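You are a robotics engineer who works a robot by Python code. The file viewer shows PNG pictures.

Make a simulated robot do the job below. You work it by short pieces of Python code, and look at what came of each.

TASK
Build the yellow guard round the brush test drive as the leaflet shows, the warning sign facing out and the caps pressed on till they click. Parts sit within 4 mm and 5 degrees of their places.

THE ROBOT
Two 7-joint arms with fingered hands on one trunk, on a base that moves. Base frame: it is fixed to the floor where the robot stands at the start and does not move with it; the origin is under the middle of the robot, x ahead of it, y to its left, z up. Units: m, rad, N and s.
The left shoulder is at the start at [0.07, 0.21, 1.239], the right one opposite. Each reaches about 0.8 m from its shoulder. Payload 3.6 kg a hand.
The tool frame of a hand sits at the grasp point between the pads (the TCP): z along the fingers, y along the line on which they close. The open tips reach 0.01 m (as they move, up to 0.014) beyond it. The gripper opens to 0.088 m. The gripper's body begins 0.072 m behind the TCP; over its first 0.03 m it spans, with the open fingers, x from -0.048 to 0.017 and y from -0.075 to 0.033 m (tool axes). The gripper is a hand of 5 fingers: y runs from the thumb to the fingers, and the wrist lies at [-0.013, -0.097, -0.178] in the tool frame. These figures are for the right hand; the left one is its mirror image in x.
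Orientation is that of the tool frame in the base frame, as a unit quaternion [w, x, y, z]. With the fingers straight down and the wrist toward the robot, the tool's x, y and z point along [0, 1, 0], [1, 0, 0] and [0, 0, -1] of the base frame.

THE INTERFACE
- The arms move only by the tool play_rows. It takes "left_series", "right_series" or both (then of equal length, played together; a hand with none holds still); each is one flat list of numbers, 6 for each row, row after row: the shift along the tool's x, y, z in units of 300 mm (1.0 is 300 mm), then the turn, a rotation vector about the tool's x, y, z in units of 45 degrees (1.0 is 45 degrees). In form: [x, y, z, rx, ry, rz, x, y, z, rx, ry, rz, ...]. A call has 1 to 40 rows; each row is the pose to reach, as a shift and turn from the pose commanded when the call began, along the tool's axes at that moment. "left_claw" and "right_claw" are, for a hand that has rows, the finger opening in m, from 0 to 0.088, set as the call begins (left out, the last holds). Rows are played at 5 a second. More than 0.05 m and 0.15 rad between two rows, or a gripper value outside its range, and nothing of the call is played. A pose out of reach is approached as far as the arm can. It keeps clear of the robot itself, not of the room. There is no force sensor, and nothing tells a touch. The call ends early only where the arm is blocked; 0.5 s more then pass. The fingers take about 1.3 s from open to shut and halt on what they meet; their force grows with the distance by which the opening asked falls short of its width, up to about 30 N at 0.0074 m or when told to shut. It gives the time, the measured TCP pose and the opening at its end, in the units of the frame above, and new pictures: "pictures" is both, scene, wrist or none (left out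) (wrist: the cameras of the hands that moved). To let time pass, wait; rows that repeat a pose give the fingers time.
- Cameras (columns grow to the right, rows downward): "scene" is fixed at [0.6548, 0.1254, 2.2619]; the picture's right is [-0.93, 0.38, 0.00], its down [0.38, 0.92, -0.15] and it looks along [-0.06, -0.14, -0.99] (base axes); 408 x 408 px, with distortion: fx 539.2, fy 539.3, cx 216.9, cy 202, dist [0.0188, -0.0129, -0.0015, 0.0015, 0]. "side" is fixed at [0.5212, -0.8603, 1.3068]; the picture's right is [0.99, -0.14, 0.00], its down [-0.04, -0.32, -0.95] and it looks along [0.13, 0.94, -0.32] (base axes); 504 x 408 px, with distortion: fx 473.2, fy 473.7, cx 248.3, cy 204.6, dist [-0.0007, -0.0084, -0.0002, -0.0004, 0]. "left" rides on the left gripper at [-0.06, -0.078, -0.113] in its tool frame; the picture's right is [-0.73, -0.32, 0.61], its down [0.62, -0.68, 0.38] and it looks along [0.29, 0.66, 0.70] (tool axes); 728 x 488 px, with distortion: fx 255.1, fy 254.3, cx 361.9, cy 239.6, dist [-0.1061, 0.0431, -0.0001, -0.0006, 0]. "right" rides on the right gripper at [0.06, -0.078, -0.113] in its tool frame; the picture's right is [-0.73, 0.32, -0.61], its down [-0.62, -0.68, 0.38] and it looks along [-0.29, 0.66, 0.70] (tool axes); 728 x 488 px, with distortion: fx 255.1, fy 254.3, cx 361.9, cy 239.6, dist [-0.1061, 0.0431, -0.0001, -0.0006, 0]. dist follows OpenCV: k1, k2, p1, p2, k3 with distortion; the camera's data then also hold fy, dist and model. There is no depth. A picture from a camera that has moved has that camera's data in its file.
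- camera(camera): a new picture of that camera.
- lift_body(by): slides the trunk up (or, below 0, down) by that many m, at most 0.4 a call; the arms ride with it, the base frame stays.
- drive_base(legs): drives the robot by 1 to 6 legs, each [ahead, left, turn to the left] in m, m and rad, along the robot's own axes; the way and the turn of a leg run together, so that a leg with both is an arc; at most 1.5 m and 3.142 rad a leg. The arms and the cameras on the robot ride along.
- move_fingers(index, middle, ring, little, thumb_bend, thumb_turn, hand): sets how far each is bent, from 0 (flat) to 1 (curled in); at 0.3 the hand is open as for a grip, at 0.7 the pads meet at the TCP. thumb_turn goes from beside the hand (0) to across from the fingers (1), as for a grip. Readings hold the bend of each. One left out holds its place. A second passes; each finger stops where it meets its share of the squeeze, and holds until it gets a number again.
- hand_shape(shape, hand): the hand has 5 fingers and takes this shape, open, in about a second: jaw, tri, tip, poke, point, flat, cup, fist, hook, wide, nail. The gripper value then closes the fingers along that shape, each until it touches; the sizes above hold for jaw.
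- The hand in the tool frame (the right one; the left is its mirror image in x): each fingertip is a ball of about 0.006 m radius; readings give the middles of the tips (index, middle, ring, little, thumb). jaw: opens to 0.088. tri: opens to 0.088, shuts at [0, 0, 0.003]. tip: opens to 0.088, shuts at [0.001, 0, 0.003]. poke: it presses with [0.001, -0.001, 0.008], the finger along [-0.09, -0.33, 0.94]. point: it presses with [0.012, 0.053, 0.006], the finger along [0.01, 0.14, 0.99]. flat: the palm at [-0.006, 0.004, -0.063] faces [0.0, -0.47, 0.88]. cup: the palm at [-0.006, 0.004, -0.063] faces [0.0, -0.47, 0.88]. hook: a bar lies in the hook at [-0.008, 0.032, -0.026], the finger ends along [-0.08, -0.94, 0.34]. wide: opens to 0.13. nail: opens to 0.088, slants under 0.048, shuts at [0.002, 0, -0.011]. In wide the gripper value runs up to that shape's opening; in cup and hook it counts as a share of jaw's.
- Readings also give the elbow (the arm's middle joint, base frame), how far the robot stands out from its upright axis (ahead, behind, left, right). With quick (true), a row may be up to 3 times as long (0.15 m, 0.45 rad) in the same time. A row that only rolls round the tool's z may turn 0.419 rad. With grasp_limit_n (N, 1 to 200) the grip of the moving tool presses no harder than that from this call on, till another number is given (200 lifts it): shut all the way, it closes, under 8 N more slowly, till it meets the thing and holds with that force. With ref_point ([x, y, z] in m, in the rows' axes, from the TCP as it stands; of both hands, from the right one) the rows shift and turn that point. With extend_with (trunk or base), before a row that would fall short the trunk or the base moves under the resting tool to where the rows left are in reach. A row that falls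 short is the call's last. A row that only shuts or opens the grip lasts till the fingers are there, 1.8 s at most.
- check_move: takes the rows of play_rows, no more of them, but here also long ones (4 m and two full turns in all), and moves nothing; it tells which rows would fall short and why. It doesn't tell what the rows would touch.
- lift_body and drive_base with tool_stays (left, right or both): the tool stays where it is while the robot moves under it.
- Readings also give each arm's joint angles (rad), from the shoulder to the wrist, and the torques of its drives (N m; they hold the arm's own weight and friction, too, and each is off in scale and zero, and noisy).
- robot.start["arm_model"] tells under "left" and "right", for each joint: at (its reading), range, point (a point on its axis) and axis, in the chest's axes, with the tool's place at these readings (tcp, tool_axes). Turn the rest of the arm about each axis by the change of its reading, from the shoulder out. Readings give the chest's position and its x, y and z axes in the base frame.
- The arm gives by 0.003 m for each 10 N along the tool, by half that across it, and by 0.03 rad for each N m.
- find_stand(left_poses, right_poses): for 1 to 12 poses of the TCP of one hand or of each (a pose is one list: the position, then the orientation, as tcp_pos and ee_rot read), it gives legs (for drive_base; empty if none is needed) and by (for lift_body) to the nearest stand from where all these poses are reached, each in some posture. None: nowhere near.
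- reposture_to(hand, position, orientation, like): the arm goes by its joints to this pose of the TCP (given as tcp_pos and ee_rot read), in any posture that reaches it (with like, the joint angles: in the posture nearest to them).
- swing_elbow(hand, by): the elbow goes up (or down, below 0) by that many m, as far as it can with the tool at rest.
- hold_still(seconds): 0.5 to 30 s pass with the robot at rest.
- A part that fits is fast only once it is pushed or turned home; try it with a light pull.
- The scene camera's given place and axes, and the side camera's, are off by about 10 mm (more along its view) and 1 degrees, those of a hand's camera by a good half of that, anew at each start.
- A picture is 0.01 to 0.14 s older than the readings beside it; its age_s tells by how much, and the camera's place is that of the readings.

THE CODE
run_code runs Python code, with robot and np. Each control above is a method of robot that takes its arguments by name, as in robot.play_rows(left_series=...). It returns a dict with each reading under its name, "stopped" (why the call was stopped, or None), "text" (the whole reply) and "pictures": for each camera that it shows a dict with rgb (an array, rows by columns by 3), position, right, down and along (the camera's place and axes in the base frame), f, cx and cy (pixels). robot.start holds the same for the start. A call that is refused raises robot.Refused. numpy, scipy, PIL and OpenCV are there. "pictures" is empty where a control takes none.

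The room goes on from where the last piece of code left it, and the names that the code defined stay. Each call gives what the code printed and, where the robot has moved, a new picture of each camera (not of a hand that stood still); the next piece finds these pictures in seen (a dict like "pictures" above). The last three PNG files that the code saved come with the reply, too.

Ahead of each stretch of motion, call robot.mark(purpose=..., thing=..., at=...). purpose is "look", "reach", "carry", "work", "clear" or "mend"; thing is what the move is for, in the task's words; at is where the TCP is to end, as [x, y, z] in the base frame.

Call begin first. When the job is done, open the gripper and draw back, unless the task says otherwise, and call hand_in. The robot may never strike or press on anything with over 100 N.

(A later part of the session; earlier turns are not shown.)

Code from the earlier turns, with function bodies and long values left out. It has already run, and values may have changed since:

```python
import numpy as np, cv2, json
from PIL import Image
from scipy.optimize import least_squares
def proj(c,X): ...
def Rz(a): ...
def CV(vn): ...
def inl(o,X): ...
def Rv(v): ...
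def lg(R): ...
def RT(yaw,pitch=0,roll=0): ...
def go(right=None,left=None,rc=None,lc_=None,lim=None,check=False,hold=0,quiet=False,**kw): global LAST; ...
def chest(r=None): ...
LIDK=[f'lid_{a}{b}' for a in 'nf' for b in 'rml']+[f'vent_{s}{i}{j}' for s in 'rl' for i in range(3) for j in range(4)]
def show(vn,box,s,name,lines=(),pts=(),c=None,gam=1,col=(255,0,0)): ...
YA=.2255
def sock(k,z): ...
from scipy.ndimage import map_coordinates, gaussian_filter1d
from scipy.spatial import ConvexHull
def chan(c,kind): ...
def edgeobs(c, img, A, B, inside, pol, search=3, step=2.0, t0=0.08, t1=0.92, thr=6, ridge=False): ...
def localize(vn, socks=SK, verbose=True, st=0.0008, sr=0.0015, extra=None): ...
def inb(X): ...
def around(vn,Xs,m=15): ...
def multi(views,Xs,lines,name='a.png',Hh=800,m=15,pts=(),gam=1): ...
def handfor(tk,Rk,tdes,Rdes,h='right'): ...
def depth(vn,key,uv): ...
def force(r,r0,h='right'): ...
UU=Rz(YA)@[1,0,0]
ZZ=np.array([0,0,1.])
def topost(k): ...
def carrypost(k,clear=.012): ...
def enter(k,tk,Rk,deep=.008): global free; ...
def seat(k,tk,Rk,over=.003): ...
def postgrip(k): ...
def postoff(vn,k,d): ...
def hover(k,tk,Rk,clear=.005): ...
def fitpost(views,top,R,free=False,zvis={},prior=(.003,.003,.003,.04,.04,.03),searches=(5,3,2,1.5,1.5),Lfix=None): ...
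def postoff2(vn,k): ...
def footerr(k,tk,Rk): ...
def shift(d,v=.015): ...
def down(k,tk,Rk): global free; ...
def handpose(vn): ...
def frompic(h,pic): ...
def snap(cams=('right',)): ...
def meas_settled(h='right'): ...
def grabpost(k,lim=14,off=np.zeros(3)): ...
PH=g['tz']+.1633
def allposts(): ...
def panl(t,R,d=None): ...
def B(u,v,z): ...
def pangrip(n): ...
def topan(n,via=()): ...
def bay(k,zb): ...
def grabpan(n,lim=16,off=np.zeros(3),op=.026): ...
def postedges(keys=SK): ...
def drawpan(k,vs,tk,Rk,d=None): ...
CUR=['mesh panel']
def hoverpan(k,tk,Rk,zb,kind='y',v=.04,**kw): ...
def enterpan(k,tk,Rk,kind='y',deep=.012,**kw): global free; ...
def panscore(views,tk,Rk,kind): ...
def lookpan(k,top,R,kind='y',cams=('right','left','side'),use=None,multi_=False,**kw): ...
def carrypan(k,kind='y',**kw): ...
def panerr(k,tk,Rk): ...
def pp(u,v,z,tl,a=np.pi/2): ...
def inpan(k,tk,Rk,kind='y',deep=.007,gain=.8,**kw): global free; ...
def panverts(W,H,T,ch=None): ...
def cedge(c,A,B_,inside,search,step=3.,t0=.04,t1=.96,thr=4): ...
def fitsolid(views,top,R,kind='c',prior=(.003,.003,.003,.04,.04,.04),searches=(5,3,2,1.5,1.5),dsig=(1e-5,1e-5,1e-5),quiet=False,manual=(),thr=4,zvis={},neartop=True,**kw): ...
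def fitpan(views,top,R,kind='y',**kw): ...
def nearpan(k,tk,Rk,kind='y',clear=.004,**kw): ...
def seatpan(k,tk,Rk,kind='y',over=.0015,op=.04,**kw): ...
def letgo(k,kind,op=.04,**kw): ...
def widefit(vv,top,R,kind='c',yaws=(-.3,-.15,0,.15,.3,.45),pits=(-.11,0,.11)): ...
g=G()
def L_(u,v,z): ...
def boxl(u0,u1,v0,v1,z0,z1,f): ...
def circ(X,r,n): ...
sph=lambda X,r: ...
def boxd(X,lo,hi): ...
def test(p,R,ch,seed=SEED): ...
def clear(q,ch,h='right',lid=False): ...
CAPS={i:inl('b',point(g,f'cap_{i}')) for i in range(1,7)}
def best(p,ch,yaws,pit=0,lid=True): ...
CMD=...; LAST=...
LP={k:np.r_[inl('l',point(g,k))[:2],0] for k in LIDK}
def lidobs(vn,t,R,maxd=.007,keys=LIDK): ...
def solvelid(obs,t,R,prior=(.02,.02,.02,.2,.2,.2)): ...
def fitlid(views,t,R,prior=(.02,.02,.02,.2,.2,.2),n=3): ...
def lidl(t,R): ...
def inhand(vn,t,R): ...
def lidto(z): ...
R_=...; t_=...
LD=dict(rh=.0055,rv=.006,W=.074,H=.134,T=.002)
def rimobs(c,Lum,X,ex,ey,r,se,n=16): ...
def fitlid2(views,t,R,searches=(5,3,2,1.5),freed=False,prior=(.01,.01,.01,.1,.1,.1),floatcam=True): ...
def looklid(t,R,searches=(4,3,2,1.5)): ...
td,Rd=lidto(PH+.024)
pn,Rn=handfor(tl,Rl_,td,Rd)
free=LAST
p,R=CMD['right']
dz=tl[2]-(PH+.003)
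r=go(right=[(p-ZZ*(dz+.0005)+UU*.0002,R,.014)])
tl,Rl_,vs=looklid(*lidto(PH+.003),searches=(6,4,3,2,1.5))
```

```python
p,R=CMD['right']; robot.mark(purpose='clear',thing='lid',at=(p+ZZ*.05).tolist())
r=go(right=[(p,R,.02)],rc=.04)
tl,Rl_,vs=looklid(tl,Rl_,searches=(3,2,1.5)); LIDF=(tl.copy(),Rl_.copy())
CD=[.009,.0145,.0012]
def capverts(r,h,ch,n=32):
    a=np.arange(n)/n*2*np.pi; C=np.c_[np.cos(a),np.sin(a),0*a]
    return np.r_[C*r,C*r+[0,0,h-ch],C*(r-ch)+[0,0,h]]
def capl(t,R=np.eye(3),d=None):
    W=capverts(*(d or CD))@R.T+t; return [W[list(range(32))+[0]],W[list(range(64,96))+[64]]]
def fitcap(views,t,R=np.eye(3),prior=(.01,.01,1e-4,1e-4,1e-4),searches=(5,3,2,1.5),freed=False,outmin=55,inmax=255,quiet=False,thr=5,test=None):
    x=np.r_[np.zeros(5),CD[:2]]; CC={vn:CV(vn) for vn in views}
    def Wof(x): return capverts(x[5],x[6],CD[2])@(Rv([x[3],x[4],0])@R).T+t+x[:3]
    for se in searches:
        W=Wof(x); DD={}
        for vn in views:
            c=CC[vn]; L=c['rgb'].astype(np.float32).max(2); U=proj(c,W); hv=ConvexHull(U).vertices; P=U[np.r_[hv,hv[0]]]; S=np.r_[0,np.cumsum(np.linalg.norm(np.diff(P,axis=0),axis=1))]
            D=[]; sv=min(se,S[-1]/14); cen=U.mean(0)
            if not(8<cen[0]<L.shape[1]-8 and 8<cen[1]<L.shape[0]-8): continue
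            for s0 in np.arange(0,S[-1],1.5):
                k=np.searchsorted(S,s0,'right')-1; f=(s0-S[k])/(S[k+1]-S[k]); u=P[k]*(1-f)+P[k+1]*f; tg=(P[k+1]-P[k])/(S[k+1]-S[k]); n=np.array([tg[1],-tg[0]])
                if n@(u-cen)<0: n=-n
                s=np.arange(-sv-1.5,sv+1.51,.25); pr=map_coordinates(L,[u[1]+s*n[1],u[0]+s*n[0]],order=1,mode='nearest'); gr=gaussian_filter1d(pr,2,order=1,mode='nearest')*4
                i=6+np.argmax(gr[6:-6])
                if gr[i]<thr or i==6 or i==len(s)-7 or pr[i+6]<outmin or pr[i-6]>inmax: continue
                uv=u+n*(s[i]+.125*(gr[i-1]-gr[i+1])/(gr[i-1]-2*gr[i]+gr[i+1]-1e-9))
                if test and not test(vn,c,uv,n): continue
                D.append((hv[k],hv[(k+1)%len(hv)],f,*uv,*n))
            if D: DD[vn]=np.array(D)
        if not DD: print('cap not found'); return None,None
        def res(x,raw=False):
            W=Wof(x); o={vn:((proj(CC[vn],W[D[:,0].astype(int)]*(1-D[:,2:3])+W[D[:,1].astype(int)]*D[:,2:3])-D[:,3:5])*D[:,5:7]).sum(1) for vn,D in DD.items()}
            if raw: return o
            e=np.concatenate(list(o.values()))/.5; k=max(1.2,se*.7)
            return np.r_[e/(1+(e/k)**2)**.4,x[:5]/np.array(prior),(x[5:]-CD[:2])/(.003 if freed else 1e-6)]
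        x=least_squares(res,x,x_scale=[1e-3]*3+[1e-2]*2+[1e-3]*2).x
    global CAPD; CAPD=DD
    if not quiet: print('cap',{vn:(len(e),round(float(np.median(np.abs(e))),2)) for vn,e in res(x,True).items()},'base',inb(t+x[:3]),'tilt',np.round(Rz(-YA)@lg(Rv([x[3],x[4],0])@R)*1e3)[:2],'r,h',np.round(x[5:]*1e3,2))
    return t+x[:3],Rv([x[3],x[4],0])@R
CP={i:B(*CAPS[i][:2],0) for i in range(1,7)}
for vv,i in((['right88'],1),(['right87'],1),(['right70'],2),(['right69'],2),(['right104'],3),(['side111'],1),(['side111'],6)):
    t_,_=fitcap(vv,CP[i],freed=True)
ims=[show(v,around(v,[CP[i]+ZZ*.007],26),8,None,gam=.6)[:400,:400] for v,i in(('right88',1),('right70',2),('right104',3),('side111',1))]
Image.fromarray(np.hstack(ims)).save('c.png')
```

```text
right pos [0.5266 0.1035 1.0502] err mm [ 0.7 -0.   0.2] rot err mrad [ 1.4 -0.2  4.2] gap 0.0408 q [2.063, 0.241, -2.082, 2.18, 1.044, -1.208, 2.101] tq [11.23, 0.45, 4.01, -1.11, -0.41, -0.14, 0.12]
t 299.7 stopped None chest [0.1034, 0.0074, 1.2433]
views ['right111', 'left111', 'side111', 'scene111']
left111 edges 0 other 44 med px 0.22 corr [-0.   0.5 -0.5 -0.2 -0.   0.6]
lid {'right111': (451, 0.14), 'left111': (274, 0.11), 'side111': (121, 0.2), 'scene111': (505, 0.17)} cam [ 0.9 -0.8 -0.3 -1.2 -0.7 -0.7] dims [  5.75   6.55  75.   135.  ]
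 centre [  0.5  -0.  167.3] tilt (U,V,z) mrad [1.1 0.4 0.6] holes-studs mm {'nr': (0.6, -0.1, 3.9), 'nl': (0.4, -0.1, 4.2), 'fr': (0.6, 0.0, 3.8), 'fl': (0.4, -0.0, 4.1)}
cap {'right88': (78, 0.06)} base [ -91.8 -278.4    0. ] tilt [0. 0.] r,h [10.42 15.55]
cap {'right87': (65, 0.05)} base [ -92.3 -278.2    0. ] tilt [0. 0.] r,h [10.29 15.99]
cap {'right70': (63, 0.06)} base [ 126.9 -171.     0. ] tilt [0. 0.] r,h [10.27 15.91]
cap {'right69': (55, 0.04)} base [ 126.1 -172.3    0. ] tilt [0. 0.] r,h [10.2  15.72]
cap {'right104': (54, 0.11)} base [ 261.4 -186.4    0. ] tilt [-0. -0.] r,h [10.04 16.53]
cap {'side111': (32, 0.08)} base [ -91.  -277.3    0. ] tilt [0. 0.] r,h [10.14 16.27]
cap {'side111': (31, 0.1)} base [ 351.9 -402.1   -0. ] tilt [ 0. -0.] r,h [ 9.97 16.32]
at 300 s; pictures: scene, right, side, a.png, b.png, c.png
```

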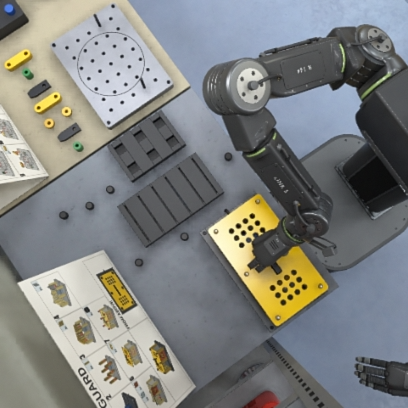

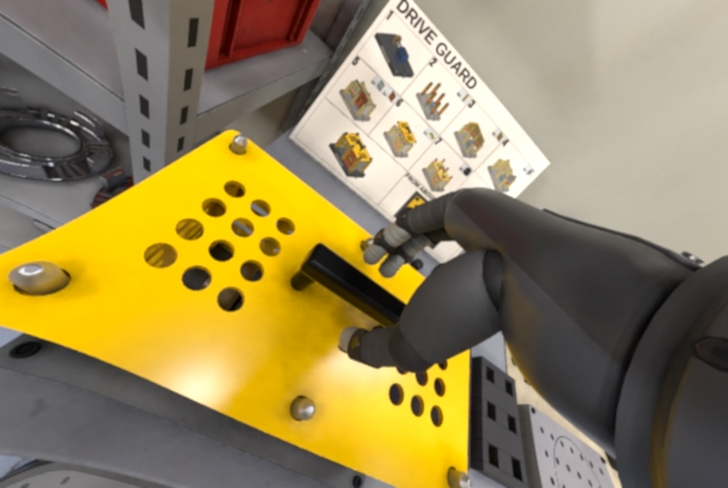

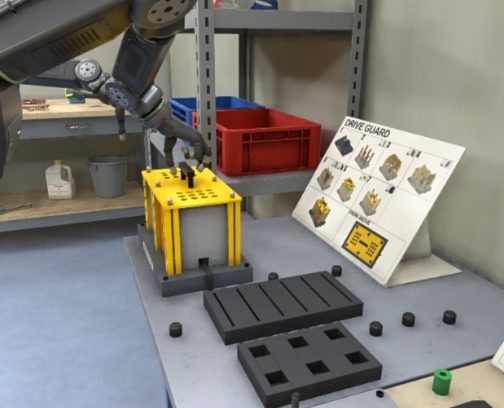

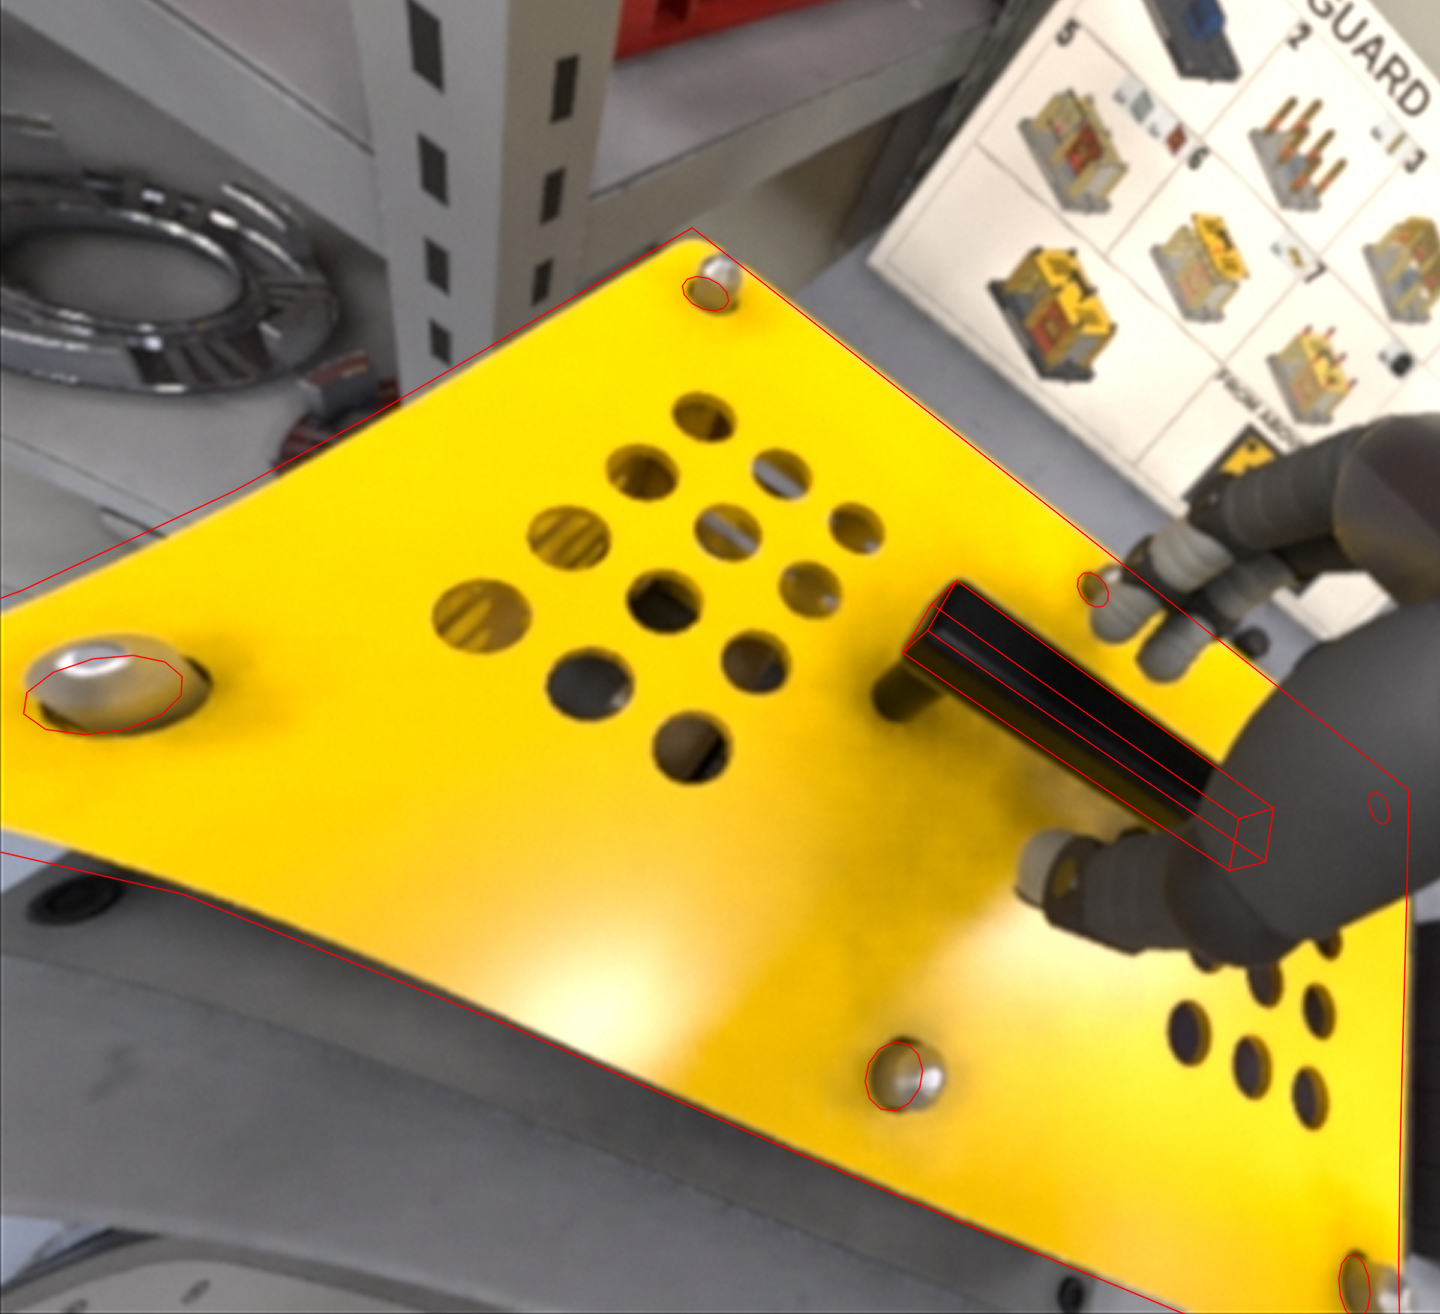

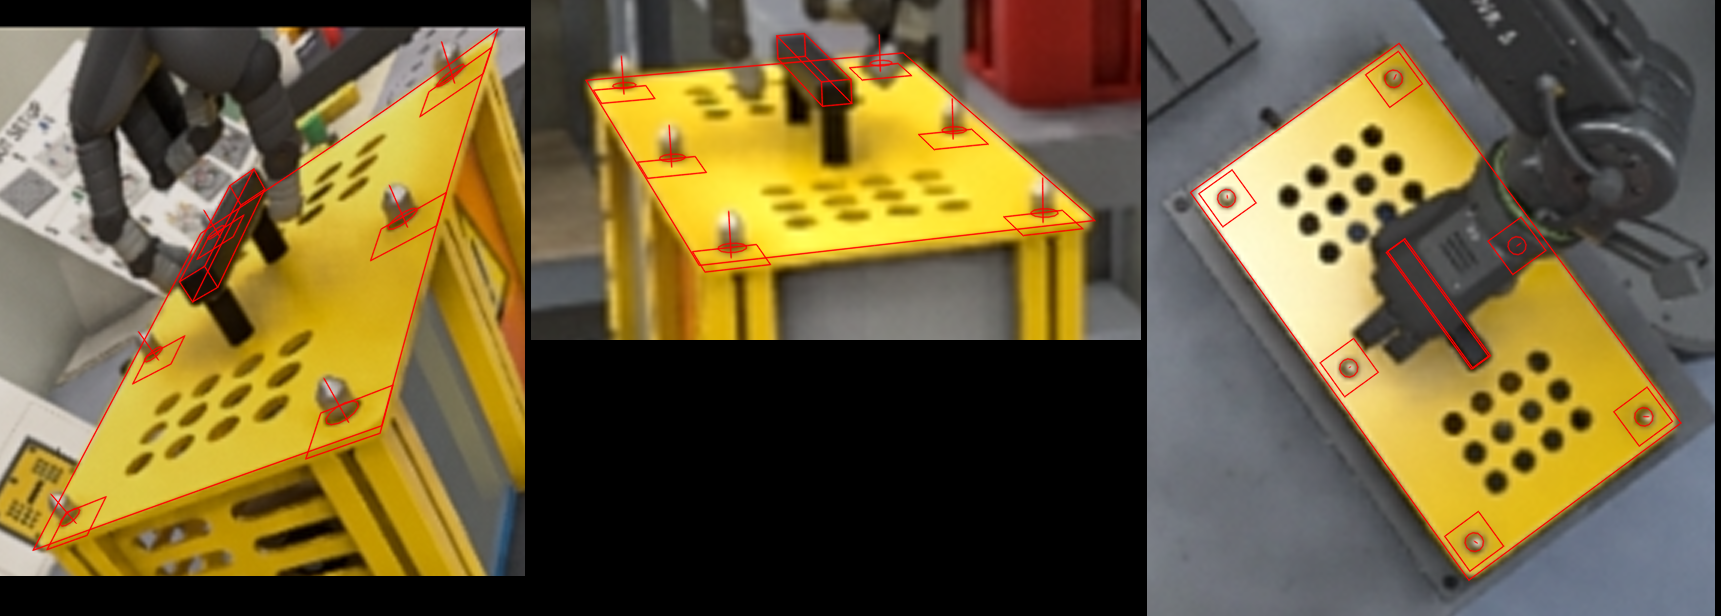

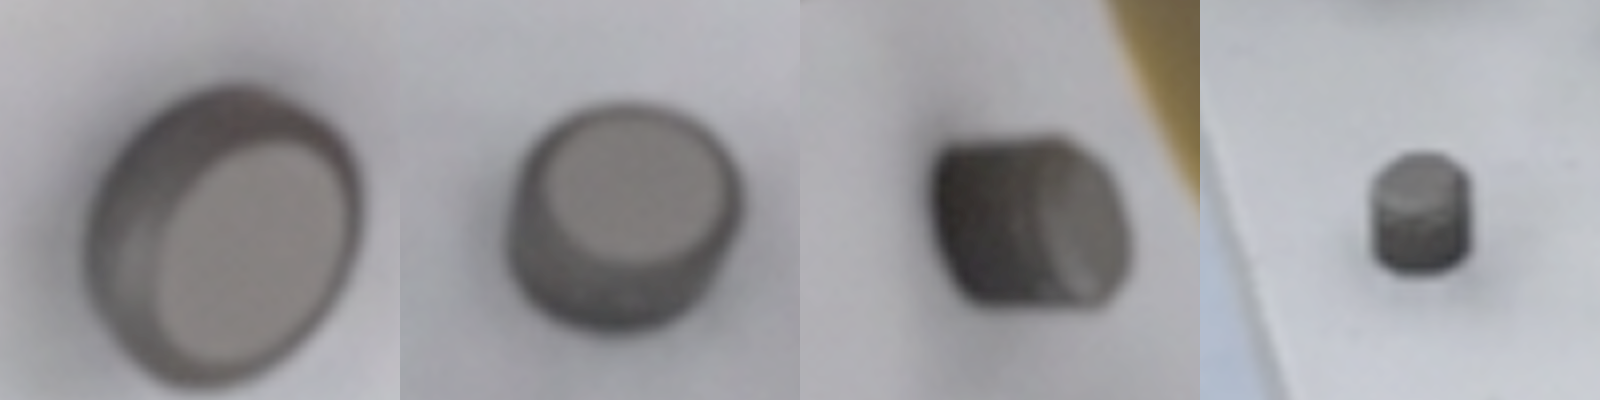

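```python
CD[:]=[.0102,.016,.0016]
def capverts(r,h,ch,n=32):
    a=np.arange(n)/n*2*np.pi; C=np.c_[np.cos(a),np.sin(a),0*a]
    return np.r_[C*r,C*r+[0,0,h-2*ch],C*(r-ch)+[0,0,h]]
LZ=LIDF[0][2]
def lidextra(c,se):
    tk,Rk=LIDF; im=c['rgb'].astype(np.float32); Lum=(im[...,0]+im[...,1])/2; Y=chan(c,'y'); out=[]; se=se*1.5 if se>2 else se
    for k in LIDK[6:]:
        for a,uv,n in rimobs(c,Lum,tk+Rk@LP[k],Rk[:,0],Rk[:,1],LD['rv'],se): out.append((tk+Rk@(LP[k]+LD['rv']*np.array([np.cos(a),np.sin(a),0])),uv,n,.8))
    cl=Rk.T@(c['position']-tk); yv=lambda u:map_coordinates(Y,[[u[1]],[u[0]]],order=1)[0]; W,H=LD['W'],LD['H']
    for (a0,b0),(a1,b1),nn in(((-1,-1),(1,-1),(0,-1)),((1,-1),(1,1),(1,0)),((1,1),(-1,1),(0,1)),((-1,1),(-1,-1),(-1,0))):
        zz=-LD['T'] if cl[0]*nn[0]+cl[1]*nn[1]>abs(nn[0])*W+abs(nn[1])*H else 0
        A=tk+Rk@[a0*W,b0*H,zz]; B_=tk+Rk@[a1*W,b1*H,zz]
        for tt,uv,n,s in edgeobs(c,Y,A,B_,tk,1,se,step=4,t0=.06,t1=.94,thr=14):
            if yv(uv+2.5*n)<40 and yv(uv-2*n)>80: out.append((A+tt*(B_-A),uv,n,.9))
    return out
def loclid(vn): localize(vn,socks=[],extra=lidextra,st=.0015,sr=.003)
PIT=.04; GZ=.0125
def findcap(i):
    vs=snap(('scene','side')); t_,_=fitcap(vs,CP[i],searches=(3,2,1.5)); return t_
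def tocap(i,yaw,zsafe=.245,via=(),rc=None):
    p0,R_=CMD['right']; Rn=RT(YA+yaw,PIT); pg=CP[i]+ZZ*GZ
    w=[(np.r_[p0[:2],g['tz']+zsafe+.005],R_,.1,.03)]+list(via)+[(np.r_[pg[:2],g['tz']+zsafe-.03],Rn,.22,.06),(pg+ZZ*.035,Rn,.14)]
    r=go(right=w+[(pg,Rn,.1)],check=True)
    if 'every row is in reach' not in r['text']: return
    robot.mark(purpose='reach',thing='cap',at=pg.tolist())
    r=go(right=w,rc=rc); return seecap(i)
def seecap(i):
    vs=snap(('right','side')); t_,_=fitcap(vs[:1],CP[i]); hp,hR=handpose(vs[0])
    show(vs[0],(240,200,440,440),4,'a.png',lines=capl(t_ if t_ is not None else CP[i]),gam=.7)
    if t_ is None: return
    e=t_+ZZ*GZ-hp; print('to grip pose mm (U,V,z)',np.round(Rz(-YA)@e*1e3,1),'elbow',inb(LAST['right_elbow']),clear(LAST['right_joint angles'],chest(),lid=True)); return e
for i in CP:
    t_,_=fitcap(['scene111','side111'],CP[i],searches=(3,2,1.5)); CP[i]=t_
CUR[0]='cap'
e=tocap(1,1.35)
```

```text
cap {'scene111': (18, 0.1), 'side111': (32, 0.11)} base [ -90.9 -277.1    0. ] tilt [0. 0.] r,h [10.2 16. ]
cap {'scene111': (18, 0.36), 'side111': (16, 0.07)} base [ 126.8 -170.2    0. ] tilt [0. 0.] r,h [10.2 16. ]
cap {'scene111': (18, 0.14), 'side111': (25, 0.12)} base [ 261.6 -184.1    0. ] tilt [ 0. -0.] r,h [10.2 16. ]
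cap {'scene111': (18, 0.12), 'side111': (32, 0.15)} base [ 215.1 -387.     0. ] tilt [ 0. -0.] r,h [10.2 16. ]
cap {'scene111': (18, 0.26), 'side111': (31, 0.17)} base [ 283.1 -382.5    0. ] tilt [ 0. -0.] r,h [10.2 16. ]
cap {'scene111': (19, 0.22), 'side111': (31, 0.12)} base [ 352.6 -401.6   -0. ] tilt [ 0. -0.] r,h [10.2 16. ]
23 rows every row is in reach
right fingertips at the last pose, as now bent (base frame): [[0.488, -0.161, 0.863], [0.502, -0.161, 0.863], [0.516, -0.195, 0.912], [0.526, -0.196, 0.917], [0.495, -0.214, 0.862]]
right pos [ 0.4955 -0.1885  0.9009] err mm [ 0.1 -1.3  1.7] rot err mrad [-2.  -2.1  1.3] gap 0.0408 q [1.733, 1.428, -2.332, 2.075, 2.023, -0.606, -1.199] tq [6.78, -1.64, 4.15, 1.46, 0.31, 0.21, 0.13]
t 305.0 stopped None chest [0.1031, 0.0047, 1.2386]
views ['right112', 'side112']
cap {'right112': (72, 0.29)} base [ -92.1 -279.9    0.1] tilt [-0.  0.] r,h [10.2 16. ]
to grip pose mm (U,V,z) [  1.9  -1.4 -35.5] elbow [-310.5 -518.5  378.6] (132, 15)
at 305 s; pictures: scene, right, side, a.png
```

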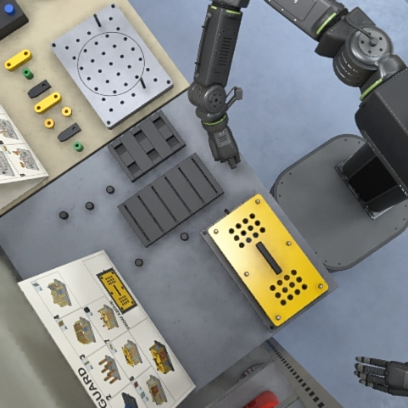

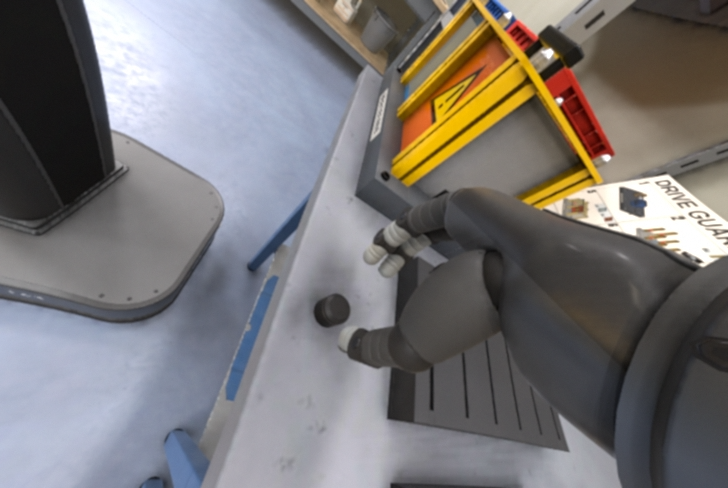

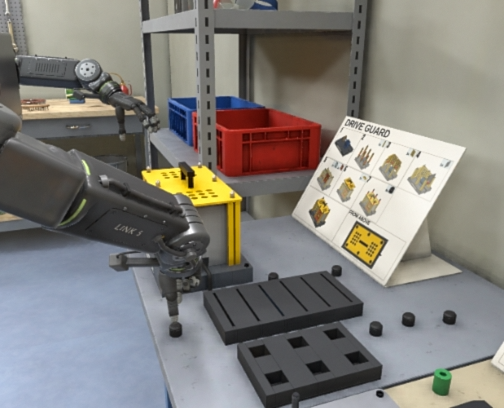

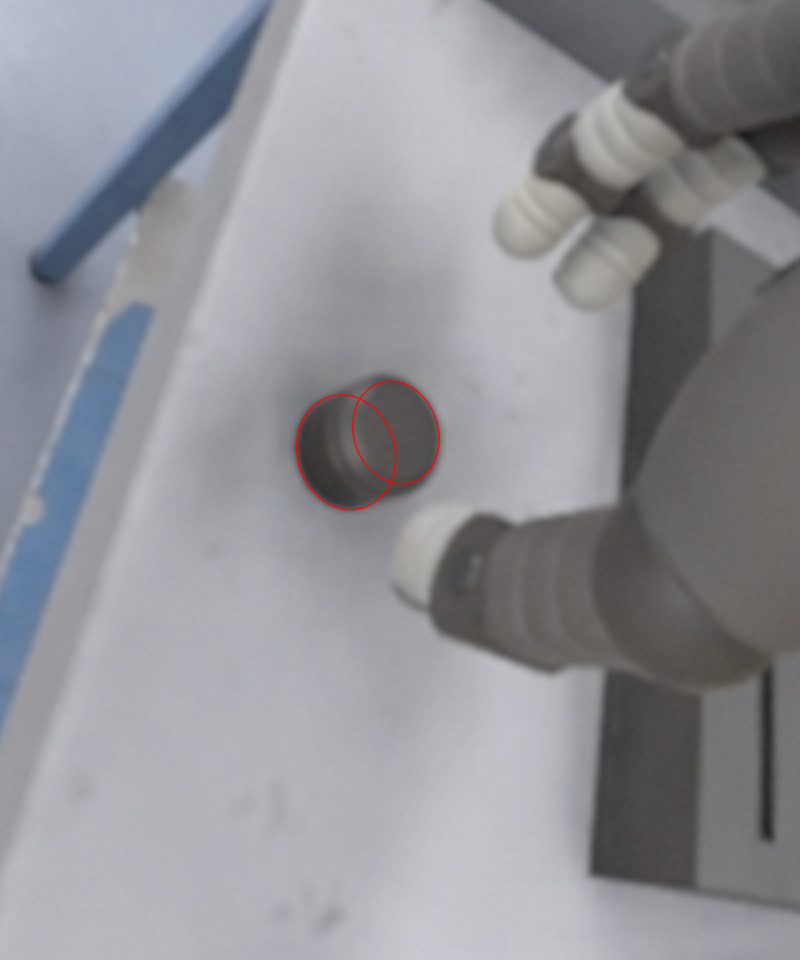

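```python
def grabcap(i,e,lim=200,tol=.0022):
    global CINH,r_grip
    p,R=CMD['right']; pg=p+e*[1,1,0]; pg[2]=g['tz']+GZ
    r=go(right=[(pg+ZZ*.02,R,.035,.008),(pg,R,.035)])
    e=seecap(i)
    if e is None or np.linalg.norm(e[:2])>tol or abs(e[2])>.002: print('not centred'); return e
    closecap(i,lim)
def closecap(i,lim=200):
    global CINH,r_grip
    p,R=CMD['right']; r=go(right=[(p,R,.02)],rc=0.,lim=lim); print(r['right_fingertips']); r_grip=r
    vs=snap(('right','side')); t_,_=fitcap(vs[:1],CP[i],searches=(4,2,1.5),outmin=75); hp,hR=handpose(vs[0]); CINH=(hR.T@(t_-hp),hR.T); print('cap base in hand',np.round(CINH[0]*1e3,1))
    a=show(vs[0],(320,240,420,340),8,None,lines=capl(t_),gam=.6); b=show(vs[0],(320,240,420,340),8,None,gam=.6); Image.fromarray(np.hstack([a,b])).save('c.png')
e=grabcap(1,e)
```

```text
right pos [ 0.496  -0.187   0.8653] err mm [-1.6  1.1  1.2] rot err mrad [-2.  -4.1  1.2] gap 0.0408 q [1.492, 1.374, -2.183, 2.0, 2.053, -0.534, -1.279] tq [6.34, -0.06, 4.14, 1.17, 0.41, 0.23, 0.09]
t 306.8 stopped None chest [0.1031, 0.0047, 1.2383]
views ['right113', 'side113']
cap {'right113': (85, 0.38)} base [ -89.4 -280.2    0.1] tilt [-0. -0.] r,h [10.2 16. ]
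to grip pose mm (U,V,z) [ 0.9 -1.6 -1.2] elbow [-299.9 -509.9  363.4] (132, 15)
right pos [ 0.4969 -0.1874  0.8663] err mm [-0.7  0.7  2.2] rot err mrad [-2.  -4.1  1.2] gap 0.0115 q [1.491, 1.37, -2.183, 1.998, 2.054, -0.534, -1.279] tq [6.6, 0.41, 3.93, 1.46, 0.37, 0.15, 0.12]
t 308.7 stopped None chest [0.1032, 0.0047, 1.2383]
[[0.0094, 0.0108, 0.0038], [-0.0078, 0.0099, 0.0029], [-0.0216, -0.0054, -0.049], [-0.0299, -0.006, -0.054], [-0.0013, -0.013, 0.0019]]
views ['right114', 'side114']
cap {'right114': (24, 0.31)} base [ -86.8 -276.7    0. ] tilt [-0. -0.] r,h [10.2 16. ]
cap base in hand [-2.3  0.4 14.1]
at 309 s; pictures: scene, right, side, a.png, c.png
```

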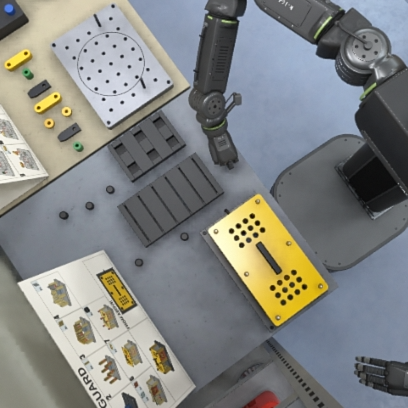

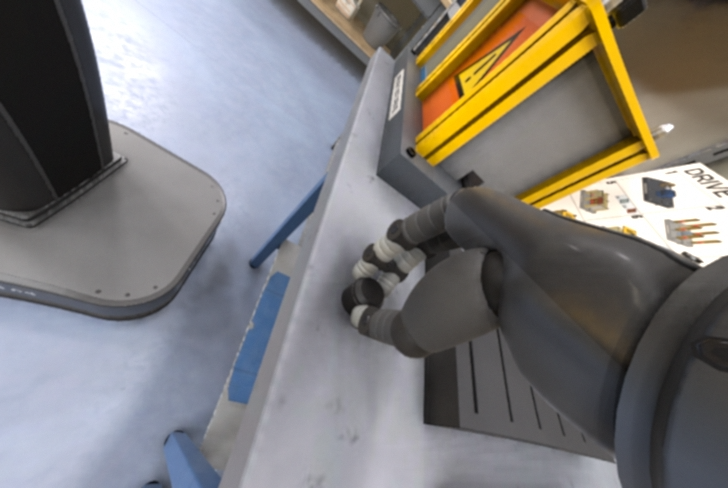

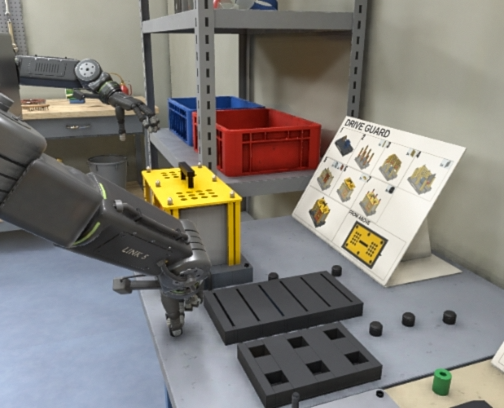

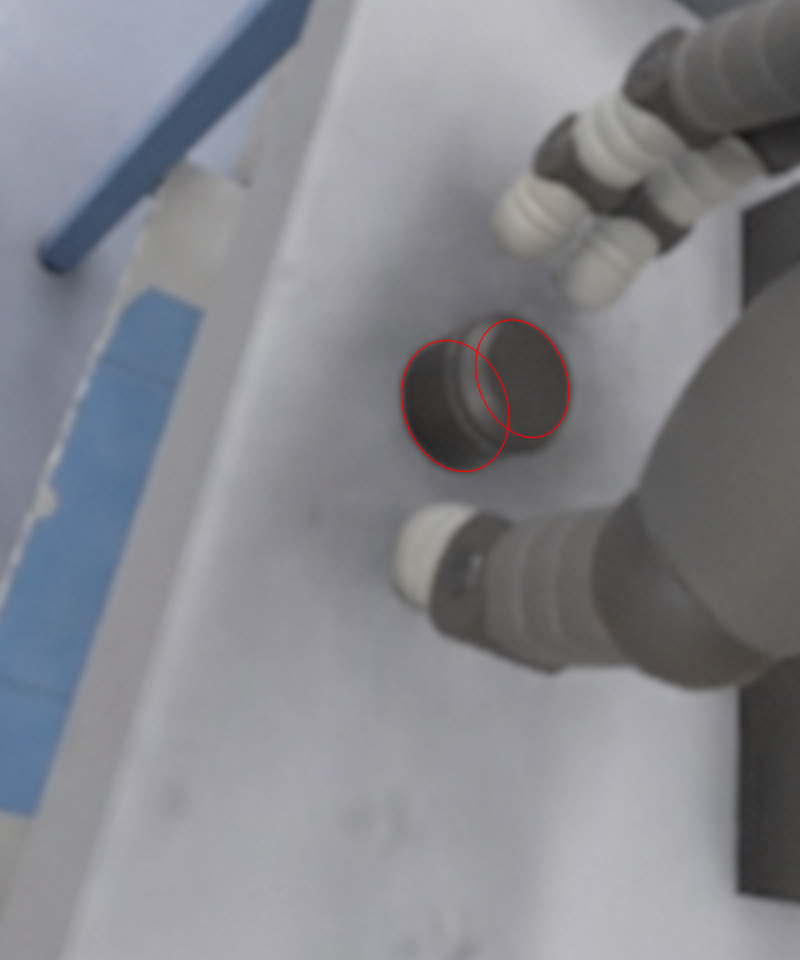

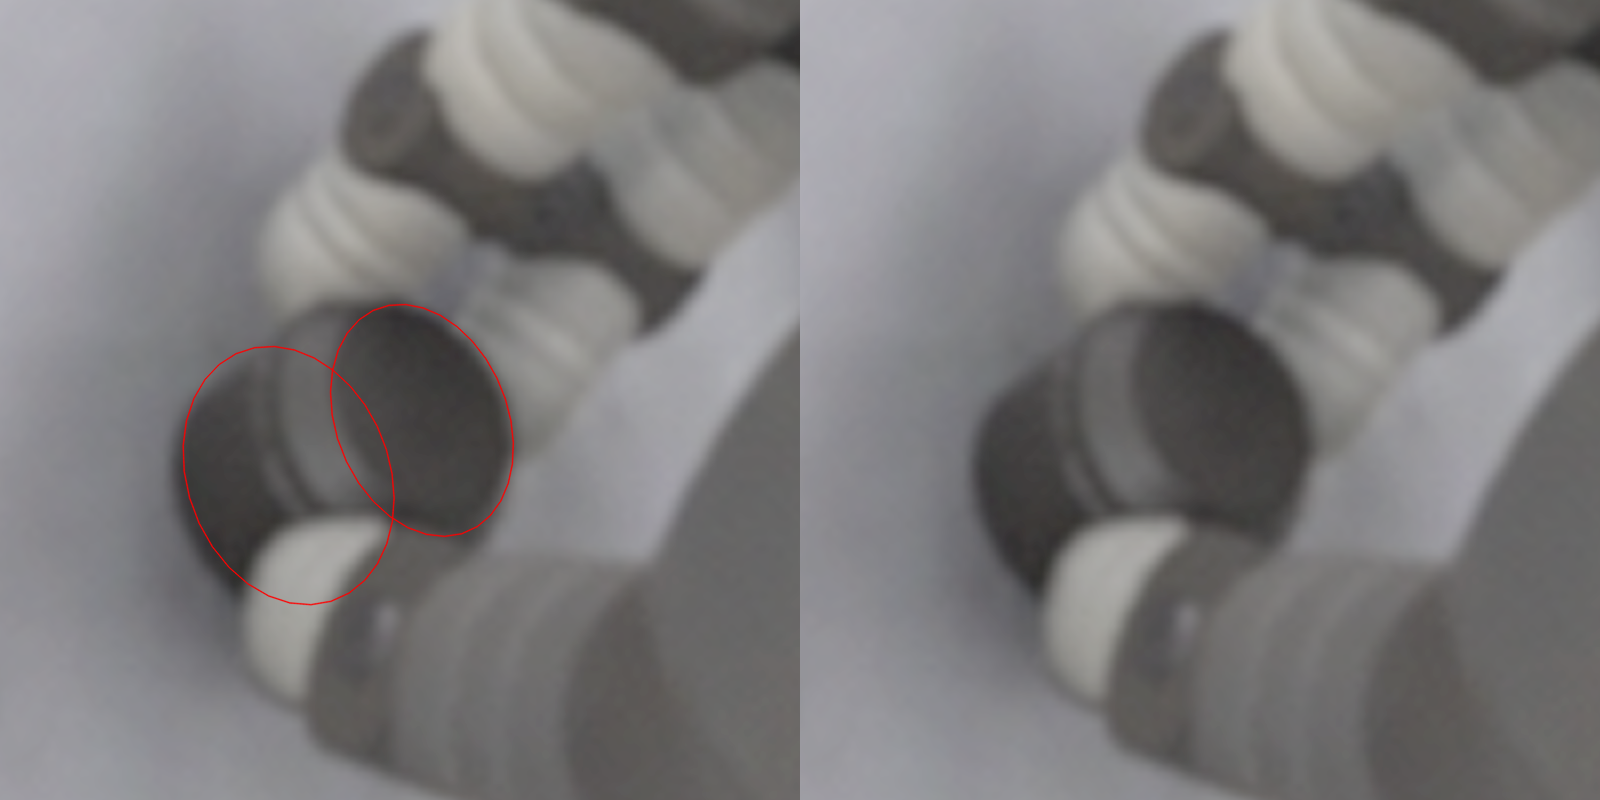

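```python
p,R=CMD['right']; robot.mark(purpose='carry',thing='cap',at=sock('nr',LZ+.013).tolist())
r=go(right=[(p+ZZ*.006,R,.025),(p+ZZ*.03,R,.06)]); print(r['right_fingertips'])
vs=snap(('right','side')); hp,hR=handpose(vs[0]); t_,R_=hp+hR@np.array([0,-.0005,.0141]),np.eye(3)
t_,R_=fitcap(vs,t_,R_,prior=(.003,.003,.002,.1,.1),searches=(4,3,2,1.5),outmin=75); print('in hand',np.round(hR.T@(t_-hp)*1e3,1))
a=show(vs[0],(320,240,420,340),8,None,lines=capl(t_,R_),gam=.6); b=show(vs[0],(320,240,420,340),8,None,gam=.6); Image.fromarray(np.hstack([a,b])).save('c.png')
bx=around(vs[1],[t_],22); Image.fromarray(np.hstack([show(vs[1],bx,14,None,lines=capl(t_,R_),gam=.6),show(vs[1],bx,14,None,gam=.6)])).save('b.png')
```

```text
right pos [ 0.497  -0.1869  0.8947] err mm [-0.6  1.2  0.6] rot err mrad [-2.  -4.1  1.2] gap 0.0095 q [1.552, 1.431, -2.147, 2.058, 2.002, -0.618, -1.194] tq [6.71, 0.11, 4.17, 1.28, 0.45, 0.11, 0.09]
t 310.1 stopped None chest [0.1032, 0.0047, 1.2383]
[[0.0099, 0.0094, 0.0041], [-0.0078, 0.0099, 0.0029], [-0.0213, -0.0038, -0.055], [-0.0312, -0.0049, -0.0592], [0.0005, -0.0121, 0.0024]]
views ['right115', 'side115']
cap {'right115': (59, 0.15), 'side115': (24, 0.29)} base [ -91.  -281.5   35.1] tilt [-54. -45.] r,h [10.2 16. ]
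in hand [ 1.1 -3.2  8.1]
at 310 s; pictures: scene, right, side, c.png, b.png
```

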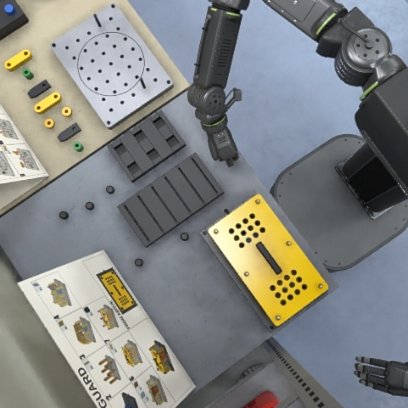

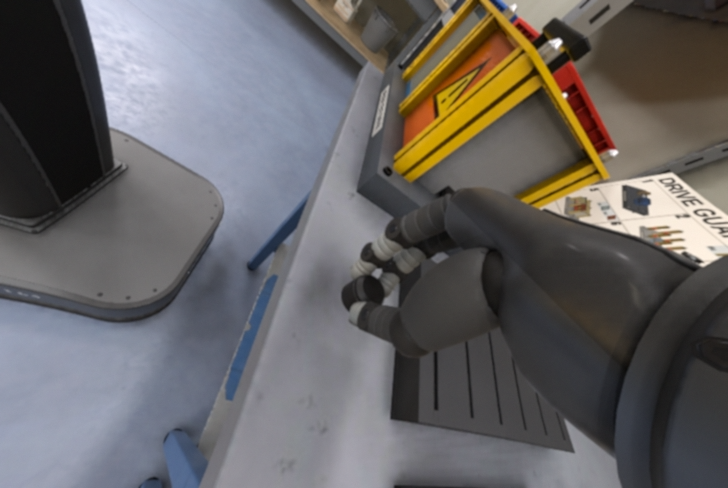

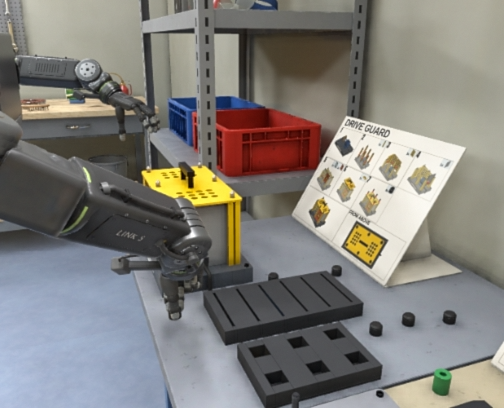

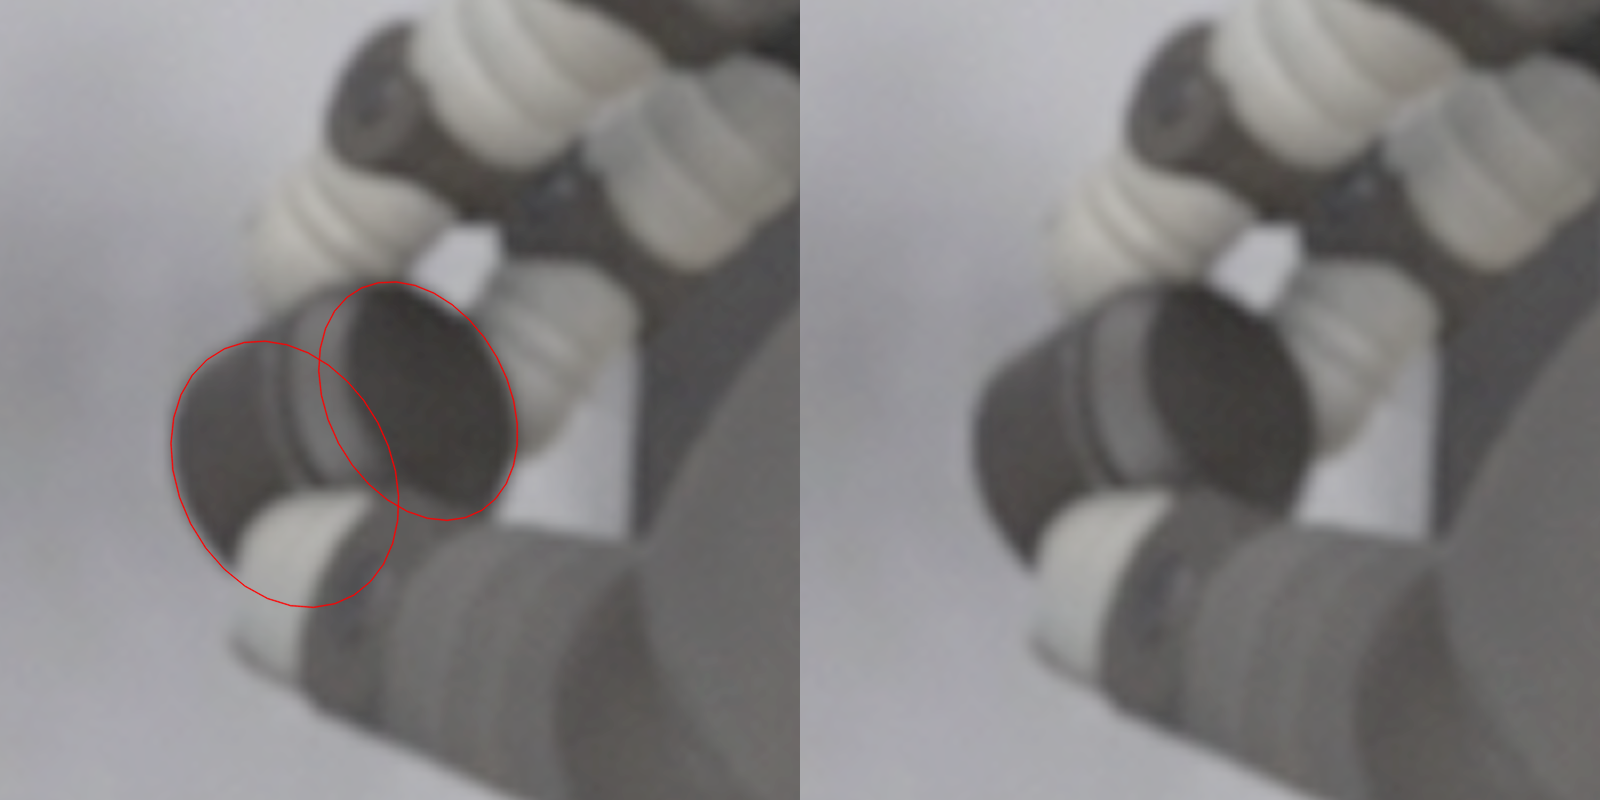

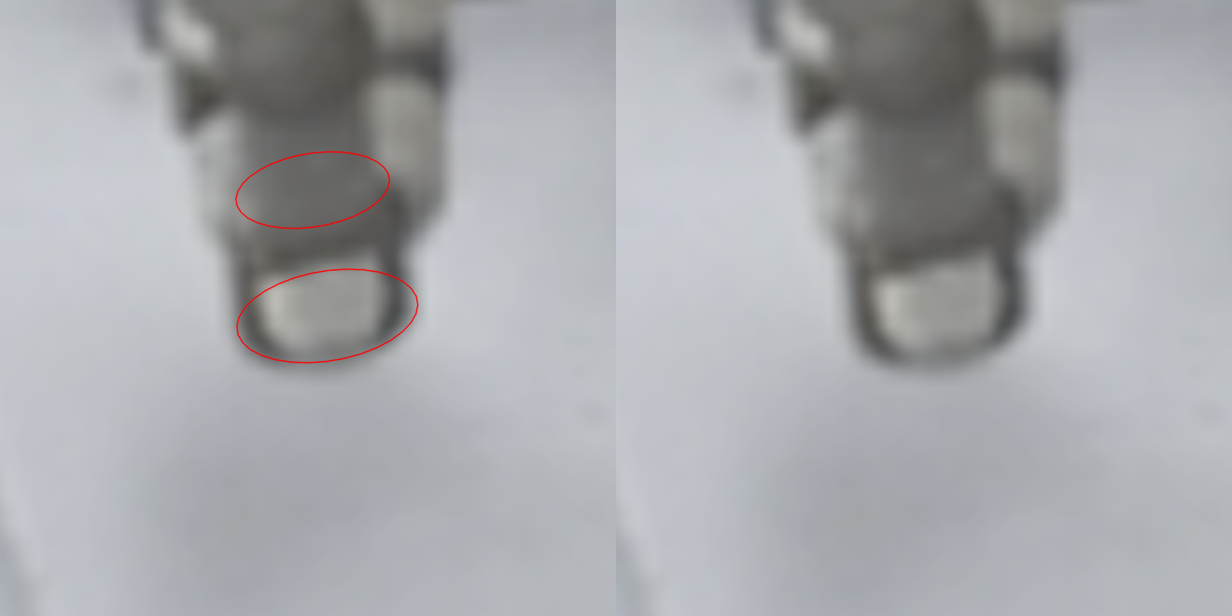

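```python
ims=[show(v,around(v,[X],m),s_,None,gam=.55)[:760,:760] for v,X,m,s_ in(('right113',B(-.0894,-.2802,.008),32,12),('right104',CP[3]+ZZ*.008,16,24))]
Image.fromarray(np.hstack(ims)).save('a.png')
```

```text
at 310 s; pictures: a.png
```

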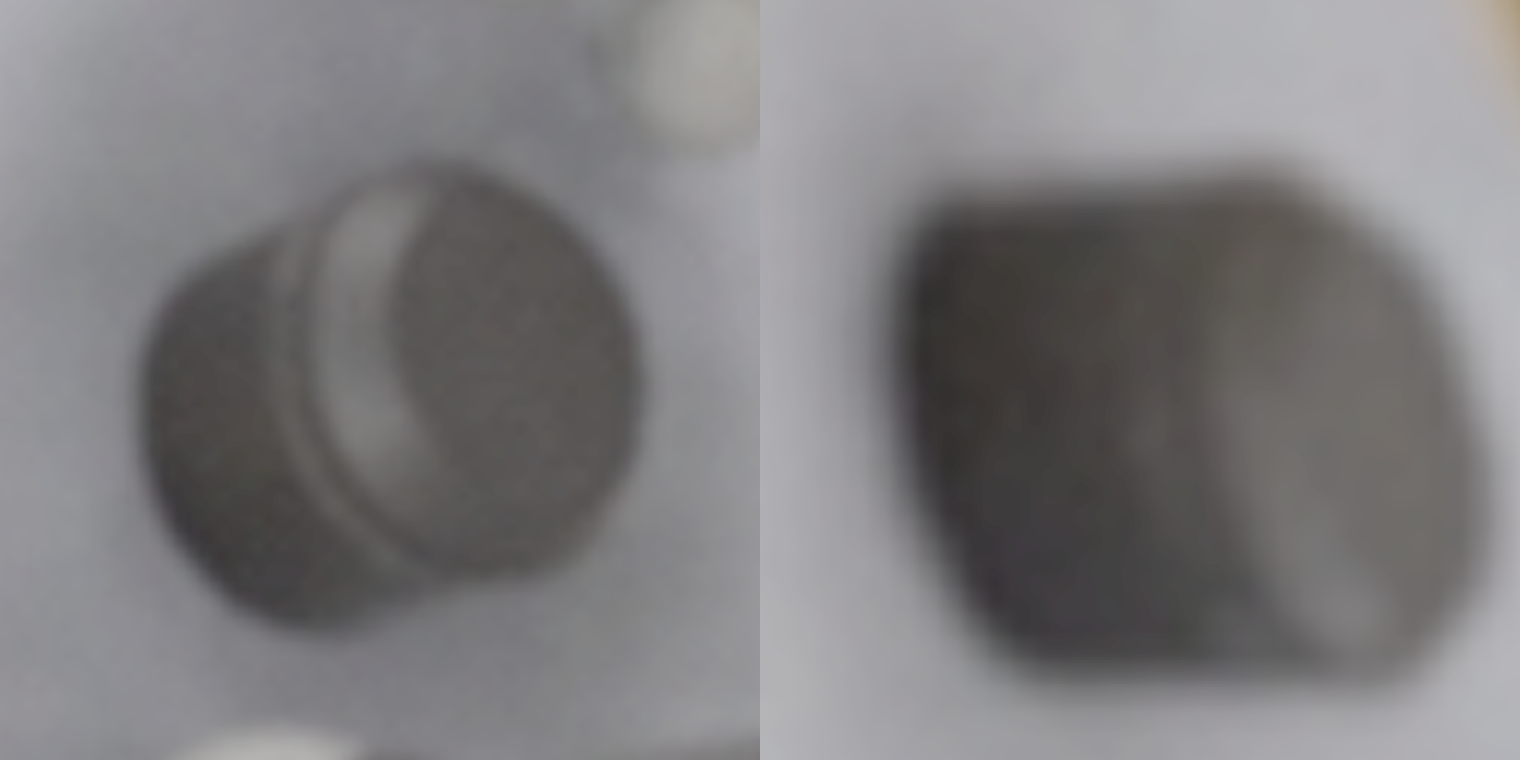

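```python
CZ=[.002]
def capverts(r,h,ch,n=32):
    a=np.arange(n)/n*2*np.pi; C=np.c_[np.cos(a),np.sin(a),0*a]
    return np.r_[C*r,C*r+[0,0,h-CZ[0]],C*(r-ch)+[0,0,h]]
for chr_,chz in((.0015,.0015),(.002,.002),(.0025,.002),(.0025,.0025),(.002,.003)):
    CD[2]=chr_; CZ[0]=chz; print(chr_,chz)
    for v,X in(('right113',B(-.0894,-.2802,0)),('right112',B(-.092,-.28,0)),('right88',B(-.0918,-.2784,0))): fitcap([v],X,freed=True,searches=(3,2,1.5))
CD[2]=.002; CZ[0]=.002; t_,_=fitcap(['right113'],B(-.0894,-.2802,0),freed=True,searches=(3,2,1.5))
```

```text
0.0015 0.0015
cap {'right113': (87, 0.21)} base [ -89.5 -280.3    0. ] tilt [-0. -0.] r,h [10.24 16.37]
cap {'right112': (74, 0.07)} base [ -92.1 -279.9   -0. ] tilt [-0. -0.] r,h [10.29 15.75]
cap {'right88': (78, 0.06)} base [ -91.8 -278.3    0. ] tilt [0. 0.] r,h [10.42 15.9 ]
0.002 0.002
cap {'right113': (87, 0.21)} base [ -89.5 -280.3    0. ] tilt [-0. -0.] r,h [10.24 16.86]
cap {'right112': (74, 0.07)} base [ -92.1 -279.9    0. ] tilt [-0. -0.] r,h [10.29 16.24]
cap {'right88': (78, 0.06)} base [ -91.8 -278.4    0. ] tilt [0. 0.] r,h [10.42 16.38]
0.0025 0.002
cap {'right113': (87, 0.21)} base [ -89.5 -280.3    0. ] tilt [-0. -0.] r,h [10.24 16.85]
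cap {'right112': (74, 0.07)} base [ -92.1 -279.9    0. ] tilt [-0. -0.] r,h [10.29 16.24]
cap {'right88': (78, 0.06)} base [ -91.8 -278.4    0. ] tilt [0. 0.] r,h [10.42 16.38]
0.0025 0.0025
cap {'right113': (87, 0.21)} base [ -89.5 -280.3    0. ] tilt [-0. -0.] r,h [10.25 17.36]
cap {'right112': (74, 0.07)} base [ -92.1 -279.9    0. ] tilt [-0. -0.] r,h [10.3  16.74]
cap {'right88': (78, 0.06)} base [ -91.8 -278.4    0. ] tilt [0. 0.] r,h [10.42 16.85]
0.002 0.003
cap {'right113': (87, 0.16)} base [ -89.4 -280.2    0. ] tilt [-0. -0.] r,h [10.31 17.04]
cap {'right112': (74, 0.06)} base [ -92.1 -279.9    0. ] tilt [ 0. -0.] r,h [10.32 16.98]
cap {'right88': (78, 0.06)} base [ -91.8 -278.4    0. ] tilt [0. 0.] r,h [10.43 17.33]
cap {'right113': (87, 0.21)} base [ -89.5 -280.3    0. ] tilt [-0. -0.] r,h [10.24 16.86]
at 310 s; pictures: none, as the robot has not moved
```

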